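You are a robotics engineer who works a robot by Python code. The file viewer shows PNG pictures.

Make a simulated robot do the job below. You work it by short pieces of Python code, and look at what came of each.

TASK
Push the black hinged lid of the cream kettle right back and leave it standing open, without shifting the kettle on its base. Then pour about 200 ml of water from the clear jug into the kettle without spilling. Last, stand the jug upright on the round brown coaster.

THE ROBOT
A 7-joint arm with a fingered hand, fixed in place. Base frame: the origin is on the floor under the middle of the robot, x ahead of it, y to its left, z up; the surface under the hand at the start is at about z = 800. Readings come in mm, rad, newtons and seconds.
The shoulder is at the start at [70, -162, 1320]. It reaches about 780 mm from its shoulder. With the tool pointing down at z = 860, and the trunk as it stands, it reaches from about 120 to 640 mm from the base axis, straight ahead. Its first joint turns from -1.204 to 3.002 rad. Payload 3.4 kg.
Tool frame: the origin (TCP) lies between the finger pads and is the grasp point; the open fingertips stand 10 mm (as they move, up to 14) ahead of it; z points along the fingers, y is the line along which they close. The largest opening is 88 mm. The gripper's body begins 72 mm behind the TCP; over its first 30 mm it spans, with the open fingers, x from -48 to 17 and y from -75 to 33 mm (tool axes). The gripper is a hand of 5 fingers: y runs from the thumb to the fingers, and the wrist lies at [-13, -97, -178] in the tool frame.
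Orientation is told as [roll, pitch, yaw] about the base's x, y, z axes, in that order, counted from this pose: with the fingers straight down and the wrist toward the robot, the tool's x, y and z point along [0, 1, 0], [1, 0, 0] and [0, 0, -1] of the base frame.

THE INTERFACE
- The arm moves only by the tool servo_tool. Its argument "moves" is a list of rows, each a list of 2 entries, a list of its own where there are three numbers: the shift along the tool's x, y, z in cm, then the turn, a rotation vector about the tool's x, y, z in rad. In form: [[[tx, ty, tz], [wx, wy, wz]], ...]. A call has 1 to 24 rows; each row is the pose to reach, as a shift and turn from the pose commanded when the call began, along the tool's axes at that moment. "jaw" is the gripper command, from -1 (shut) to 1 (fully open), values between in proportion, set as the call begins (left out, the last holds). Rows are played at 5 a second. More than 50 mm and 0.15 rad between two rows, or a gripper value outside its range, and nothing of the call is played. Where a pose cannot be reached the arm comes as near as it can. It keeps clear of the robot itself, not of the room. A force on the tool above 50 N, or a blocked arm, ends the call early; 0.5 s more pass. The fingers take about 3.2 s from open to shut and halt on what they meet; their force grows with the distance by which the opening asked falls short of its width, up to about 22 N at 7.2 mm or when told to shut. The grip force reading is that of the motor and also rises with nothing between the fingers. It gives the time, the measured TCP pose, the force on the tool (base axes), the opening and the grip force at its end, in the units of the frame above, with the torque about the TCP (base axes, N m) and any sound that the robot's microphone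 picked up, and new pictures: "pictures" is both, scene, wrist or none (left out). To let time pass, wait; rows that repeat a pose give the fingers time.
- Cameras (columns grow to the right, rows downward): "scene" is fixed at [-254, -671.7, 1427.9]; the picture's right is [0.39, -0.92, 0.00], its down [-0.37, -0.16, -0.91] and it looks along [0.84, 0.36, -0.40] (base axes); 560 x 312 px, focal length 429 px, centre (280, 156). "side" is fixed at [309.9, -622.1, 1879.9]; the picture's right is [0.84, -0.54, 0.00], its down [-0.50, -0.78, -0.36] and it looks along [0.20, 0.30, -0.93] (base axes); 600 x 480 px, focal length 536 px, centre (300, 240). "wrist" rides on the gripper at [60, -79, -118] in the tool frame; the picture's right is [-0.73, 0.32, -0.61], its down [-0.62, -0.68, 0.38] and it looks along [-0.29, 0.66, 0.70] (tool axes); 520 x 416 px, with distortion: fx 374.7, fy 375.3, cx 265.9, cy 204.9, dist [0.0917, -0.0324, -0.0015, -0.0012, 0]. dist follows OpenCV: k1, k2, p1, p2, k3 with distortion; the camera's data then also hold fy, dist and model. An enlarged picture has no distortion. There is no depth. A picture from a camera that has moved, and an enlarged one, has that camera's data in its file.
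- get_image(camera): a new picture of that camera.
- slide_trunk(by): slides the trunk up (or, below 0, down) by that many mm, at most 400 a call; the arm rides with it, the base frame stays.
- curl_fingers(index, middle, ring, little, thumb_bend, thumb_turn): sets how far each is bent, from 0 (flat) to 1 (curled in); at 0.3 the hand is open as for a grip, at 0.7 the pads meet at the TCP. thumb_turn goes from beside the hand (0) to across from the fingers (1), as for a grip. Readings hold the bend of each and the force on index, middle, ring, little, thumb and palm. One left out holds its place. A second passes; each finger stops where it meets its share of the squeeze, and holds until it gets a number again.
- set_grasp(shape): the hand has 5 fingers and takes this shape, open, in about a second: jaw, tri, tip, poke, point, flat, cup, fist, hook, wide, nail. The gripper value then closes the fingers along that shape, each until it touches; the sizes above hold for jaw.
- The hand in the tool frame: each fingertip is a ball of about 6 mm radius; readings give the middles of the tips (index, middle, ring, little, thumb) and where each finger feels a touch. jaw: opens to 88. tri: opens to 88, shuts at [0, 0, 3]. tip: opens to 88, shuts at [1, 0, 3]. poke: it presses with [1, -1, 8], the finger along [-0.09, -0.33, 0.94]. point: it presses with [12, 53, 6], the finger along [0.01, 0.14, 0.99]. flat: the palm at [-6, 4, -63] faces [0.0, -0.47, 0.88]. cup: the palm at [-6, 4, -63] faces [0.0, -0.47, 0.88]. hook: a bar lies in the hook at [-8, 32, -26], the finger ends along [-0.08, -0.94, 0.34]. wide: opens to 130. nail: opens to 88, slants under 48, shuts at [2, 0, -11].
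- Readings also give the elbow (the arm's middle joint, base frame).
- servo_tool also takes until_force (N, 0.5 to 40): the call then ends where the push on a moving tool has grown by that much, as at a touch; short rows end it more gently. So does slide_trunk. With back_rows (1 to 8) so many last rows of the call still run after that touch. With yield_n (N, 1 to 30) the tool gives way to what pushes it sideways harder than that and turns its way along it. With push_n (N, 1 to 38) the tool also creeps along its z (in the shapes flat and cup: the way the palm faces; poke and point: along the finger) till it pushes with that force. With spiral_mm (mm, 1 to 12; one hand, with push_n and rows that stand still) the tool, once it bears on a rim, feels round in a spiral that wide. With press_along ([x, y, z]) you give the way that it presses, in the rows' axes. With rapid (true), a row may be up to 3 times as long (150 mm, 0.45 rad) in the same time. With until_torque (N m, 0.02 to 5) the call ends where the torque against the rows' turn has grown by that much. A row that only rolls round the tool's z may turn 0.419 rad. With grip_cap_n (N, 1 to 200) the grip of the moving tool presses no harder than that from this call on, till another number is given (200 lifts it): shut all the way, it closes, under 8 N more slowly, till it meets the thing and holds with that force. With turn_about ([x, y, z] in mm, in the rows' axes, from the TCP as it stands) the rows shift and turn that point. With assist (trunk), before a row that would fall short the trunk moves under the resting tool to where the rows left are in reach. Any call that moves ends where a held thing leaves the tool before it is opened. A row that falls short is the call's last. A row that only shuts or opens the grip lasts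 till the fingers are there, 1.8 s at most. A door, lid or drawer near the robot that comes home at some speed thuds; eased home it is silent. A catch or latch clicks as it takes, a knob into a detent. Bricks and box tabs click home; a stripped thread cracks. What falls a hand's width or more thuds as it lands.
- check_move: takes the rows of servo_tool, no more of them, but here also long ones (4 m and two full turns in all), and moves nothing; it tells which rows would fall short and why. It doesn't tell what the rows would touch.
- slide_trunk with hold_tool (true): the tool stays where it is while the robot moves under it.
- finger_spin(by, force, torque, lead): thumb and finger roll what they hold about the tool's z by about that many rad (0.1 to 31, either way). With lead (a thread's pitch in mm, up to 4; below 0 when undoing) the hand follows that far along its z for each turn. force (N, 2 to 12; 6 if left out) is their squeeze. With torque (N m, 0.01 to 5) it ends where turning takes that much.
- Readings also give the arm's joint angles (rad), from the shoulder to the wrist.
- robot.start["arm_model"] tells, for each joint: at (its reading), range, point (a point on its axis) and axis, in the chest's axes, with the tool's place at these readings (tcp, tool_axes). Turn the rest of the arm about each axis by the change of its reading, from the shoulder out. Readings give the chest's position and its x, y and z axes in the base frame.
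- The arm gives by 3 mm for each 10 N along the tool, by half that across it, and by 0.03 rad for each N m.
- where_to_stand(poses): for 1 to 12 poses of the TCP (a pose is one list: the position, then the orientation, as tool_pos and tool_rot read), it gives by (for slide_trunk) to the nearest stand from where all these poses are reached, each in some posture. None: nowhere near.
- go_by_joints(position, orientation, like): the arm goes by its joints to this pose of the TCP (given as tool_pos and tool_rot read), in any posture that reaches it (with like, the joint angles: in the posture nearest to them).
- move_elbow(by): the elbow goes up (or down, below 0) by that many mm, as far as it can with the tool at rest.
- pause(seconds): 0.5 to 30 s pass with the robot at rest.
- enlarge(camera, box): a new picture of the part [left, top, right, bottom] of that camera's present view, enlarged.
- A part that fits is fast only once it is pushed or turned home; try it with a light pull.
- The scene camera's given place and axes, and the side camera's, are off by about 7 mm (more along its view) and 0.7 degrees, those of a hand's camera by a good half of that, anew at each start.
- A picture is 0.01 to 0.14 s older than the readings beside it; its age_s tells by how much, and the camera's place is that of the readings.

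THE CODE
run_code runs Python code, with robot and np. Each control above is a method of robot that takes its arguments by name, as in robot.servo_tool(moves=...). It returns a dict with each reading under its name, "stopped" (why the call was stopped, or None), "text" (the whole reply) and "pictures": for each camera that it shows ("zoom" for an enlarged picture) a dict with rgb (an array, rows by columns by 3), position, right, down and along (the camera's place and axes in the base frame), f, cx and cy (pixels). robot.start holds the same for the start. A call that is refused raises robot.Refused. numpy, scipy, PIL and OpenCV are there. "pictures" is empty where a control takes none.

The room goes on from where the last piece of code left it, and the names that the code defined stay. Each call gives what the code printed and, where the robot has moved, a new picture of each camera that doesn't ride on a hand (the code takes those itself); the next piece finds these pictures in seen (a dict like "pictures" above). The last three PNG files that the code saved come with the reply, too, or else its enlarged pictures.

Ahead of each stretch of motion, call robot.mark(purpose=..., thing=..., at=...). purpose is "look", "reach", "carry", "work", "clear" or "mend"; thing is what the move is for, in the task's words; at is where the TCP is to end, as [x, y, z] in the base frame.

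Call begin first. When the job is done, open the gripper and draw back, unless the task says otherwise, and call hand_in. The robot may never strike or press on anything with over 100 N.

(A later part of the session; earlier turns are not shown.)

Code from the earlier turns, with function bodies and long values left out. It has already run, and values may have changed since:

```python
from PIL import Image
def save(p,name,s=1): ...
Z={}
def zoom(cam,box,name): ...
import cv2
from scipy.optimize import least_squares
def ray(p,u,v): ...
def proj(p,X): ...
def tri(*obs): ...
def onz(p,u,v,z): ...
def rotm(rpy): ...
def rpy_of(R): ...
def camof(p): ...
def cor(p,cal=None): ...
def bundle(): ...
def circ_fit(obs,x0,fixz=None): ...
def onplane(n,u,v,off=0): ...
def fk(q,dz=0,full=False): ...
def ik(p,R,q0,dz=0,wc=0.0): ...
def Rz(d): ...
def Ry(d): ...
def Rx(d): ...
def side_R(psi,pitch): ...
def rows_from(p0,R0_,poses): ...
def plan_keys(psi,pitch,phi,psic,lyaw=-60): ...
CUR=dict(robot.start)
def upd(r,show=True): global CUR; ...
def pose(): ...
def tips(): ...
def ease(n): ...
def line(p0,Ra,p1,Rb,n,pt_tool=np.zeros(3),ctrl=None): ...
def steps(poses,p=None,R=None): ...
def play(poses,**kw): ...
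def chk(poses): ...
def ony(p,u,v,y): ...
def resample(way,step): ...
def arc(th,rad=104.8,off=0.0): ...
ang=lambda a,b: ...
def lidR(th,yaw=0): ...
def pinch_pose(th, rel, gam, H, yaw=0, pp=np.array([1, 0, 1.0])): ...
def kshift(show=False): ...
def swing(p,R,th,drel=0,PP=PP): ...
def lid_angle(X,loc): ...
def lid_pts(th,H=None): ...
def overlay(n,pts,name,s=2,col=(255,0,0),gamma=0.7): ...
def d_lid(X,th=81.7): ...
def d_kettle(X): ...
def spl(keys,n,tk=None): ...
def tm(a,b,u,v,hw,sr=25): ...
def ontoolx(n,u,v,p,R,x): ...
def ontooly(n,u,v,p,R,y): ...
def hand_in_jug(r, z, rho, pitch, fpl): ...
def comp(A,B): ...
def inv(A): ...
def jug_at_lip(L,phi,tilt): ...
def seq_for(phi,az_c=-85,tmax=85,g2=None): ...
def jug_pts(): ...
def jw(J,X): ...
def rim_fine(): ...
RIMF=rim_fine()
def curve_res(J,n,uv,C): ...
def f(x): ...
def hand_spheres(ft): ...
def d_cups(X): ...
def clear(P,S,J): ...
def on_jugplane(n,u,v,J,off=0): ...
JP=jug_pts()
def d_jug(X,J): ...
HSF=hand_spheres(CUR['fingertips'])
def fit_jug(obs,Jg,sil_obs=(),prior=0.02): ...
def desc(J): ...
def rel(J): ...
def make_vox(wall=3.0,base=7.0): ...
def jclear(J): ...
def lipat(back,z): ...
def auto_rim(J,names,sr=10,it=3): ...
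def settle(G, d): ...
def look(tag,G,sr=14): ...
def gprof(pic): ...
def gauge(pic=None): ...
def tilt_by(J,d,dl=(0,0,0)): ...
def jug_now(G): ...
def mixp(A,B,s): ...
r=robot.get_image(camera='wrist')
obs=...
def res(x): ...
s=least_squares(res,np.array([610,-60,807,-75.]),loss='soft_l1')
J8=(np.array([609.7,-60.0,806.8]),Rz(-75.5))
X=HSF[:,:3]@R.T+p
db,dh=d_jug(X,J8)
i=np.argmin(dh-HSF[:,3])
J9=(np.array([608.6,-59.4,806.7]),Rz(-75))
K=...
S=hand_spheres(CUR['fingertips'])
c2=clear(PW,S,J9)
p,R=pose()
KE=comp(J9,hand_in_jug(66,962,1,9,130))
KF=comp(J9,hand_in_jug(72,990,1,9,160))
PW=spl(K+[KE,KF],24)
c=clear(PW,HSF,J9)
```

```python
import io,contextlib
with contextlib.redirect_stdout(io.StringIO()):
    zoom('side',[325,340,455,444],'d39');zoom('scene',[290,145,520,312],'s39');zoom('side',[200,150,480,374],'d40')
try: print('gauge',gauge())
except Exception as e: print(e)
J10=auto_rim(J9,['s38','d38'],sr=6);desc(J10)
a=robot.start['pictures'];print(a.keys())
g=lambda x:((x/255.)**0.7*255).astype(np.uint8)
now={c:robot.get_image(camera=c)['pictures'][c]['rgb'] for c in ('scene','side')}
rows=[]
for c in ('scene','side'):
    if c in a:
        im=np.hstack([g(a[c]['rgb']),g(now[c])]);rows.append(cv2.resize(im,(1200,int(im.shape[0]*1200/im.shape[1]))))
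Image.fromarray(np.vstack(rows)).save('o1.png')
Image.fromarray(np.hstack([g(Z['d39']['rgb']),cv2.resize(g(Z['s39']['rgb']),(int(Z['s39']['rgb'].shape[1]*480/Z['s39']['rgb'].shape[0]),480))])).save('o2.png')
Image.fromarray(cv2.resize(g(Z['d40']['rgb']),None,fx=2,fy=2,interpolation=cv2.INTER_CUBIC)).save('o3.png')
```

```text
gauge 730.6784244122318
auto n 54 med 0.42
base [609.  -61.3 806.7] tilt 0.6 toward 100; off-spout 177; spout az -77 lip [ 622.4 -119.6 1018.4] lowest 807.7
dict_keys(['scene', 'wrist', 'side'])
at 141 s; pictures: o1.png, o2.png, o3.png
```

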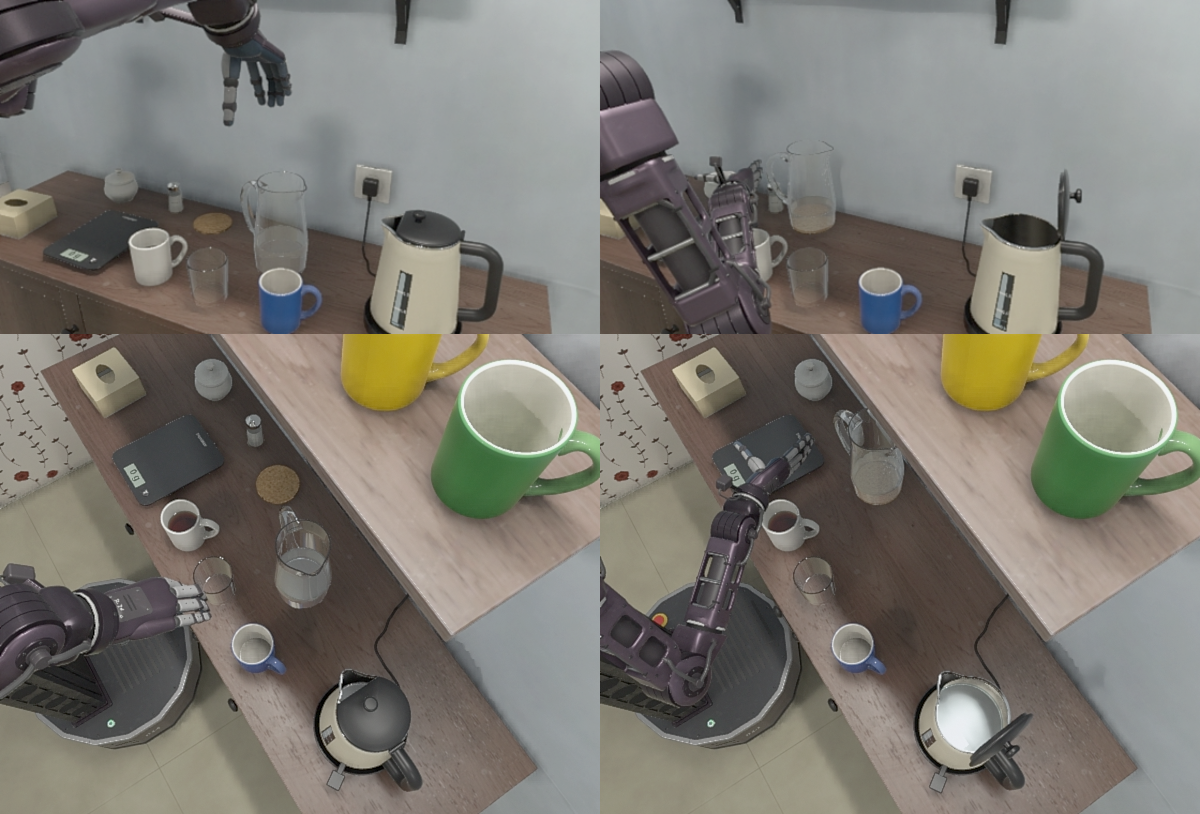

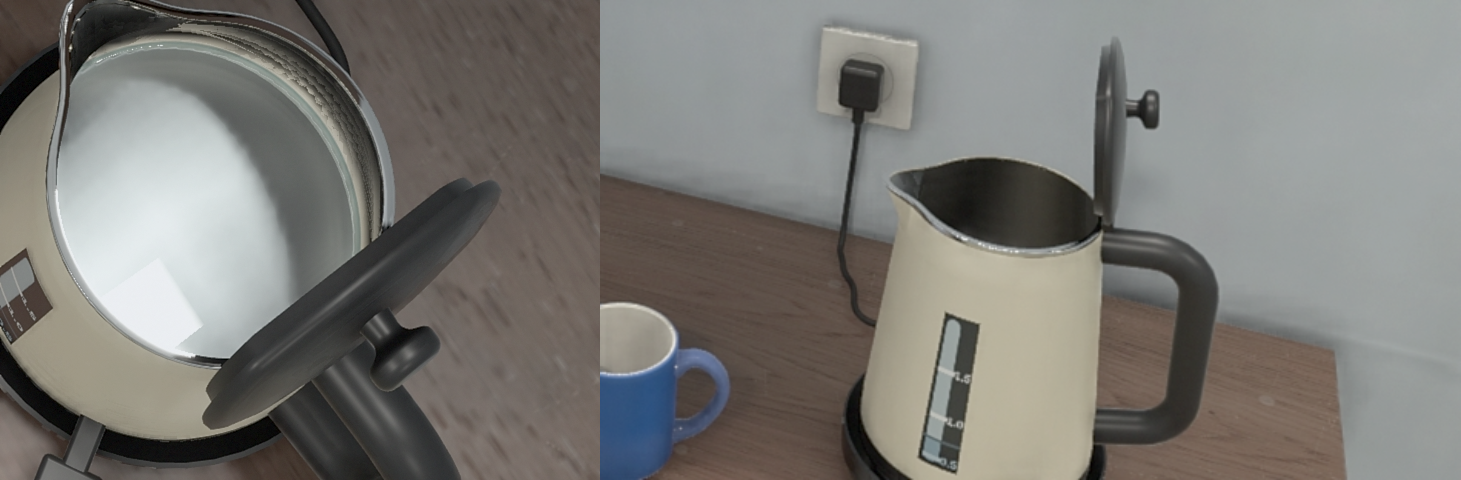

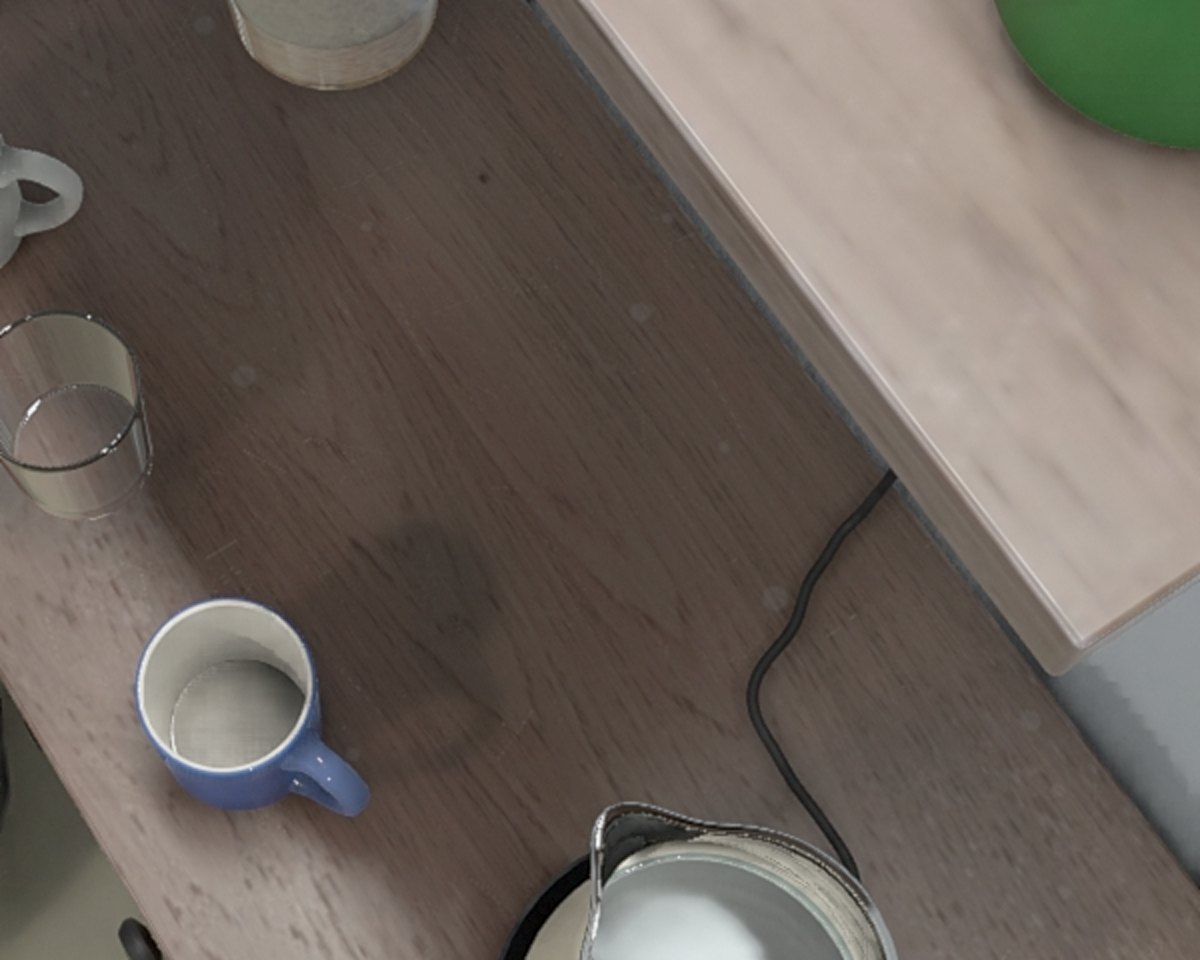

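```python
def cr(x):
    y=x[170:350,225:425].astype(float);y=np.clip(y/np.median(y)*120,0,255).astype(np.uint8);return cv2.resize(y,None,fx=3.5,fy=3.5,interpolation=cv2.INTER_CUBIC)
Image.fromarray(np.hstack([cr(a['side']['rgb']),cr(now['side'])])).save('o1.png')
```

```text
at 141 s; pictures: o1.png
```

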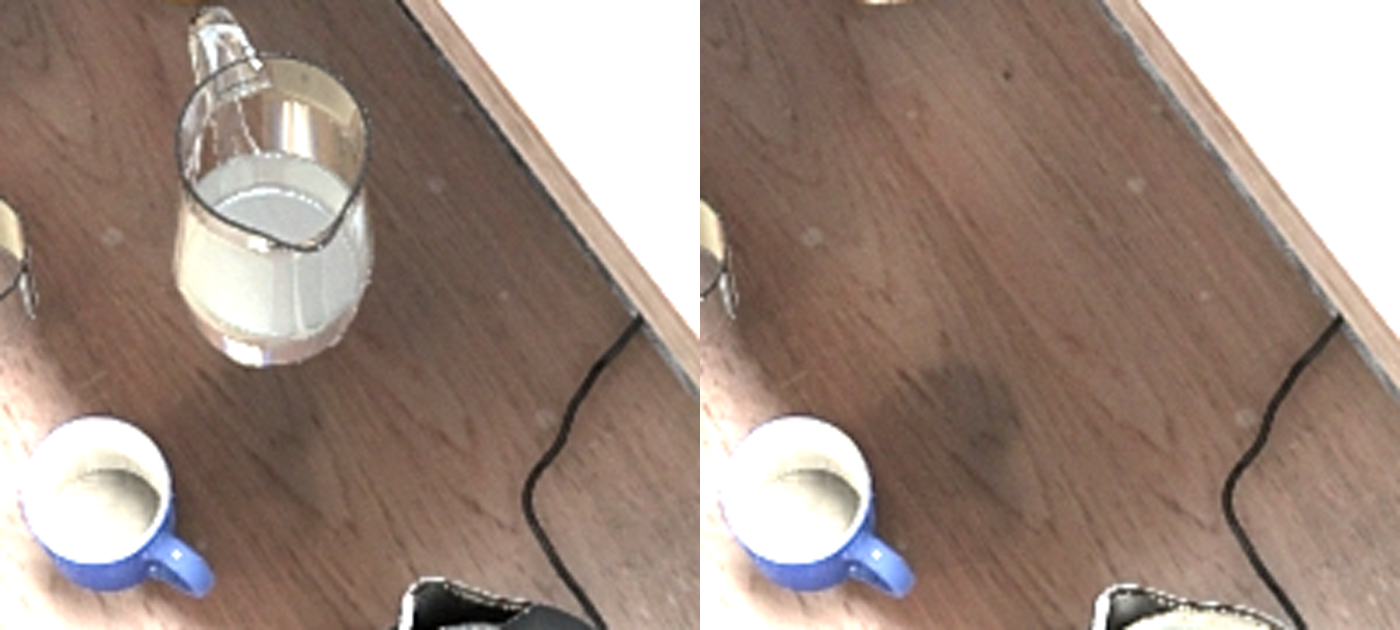

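Request:
hand_in()

```text
Handed in.
```

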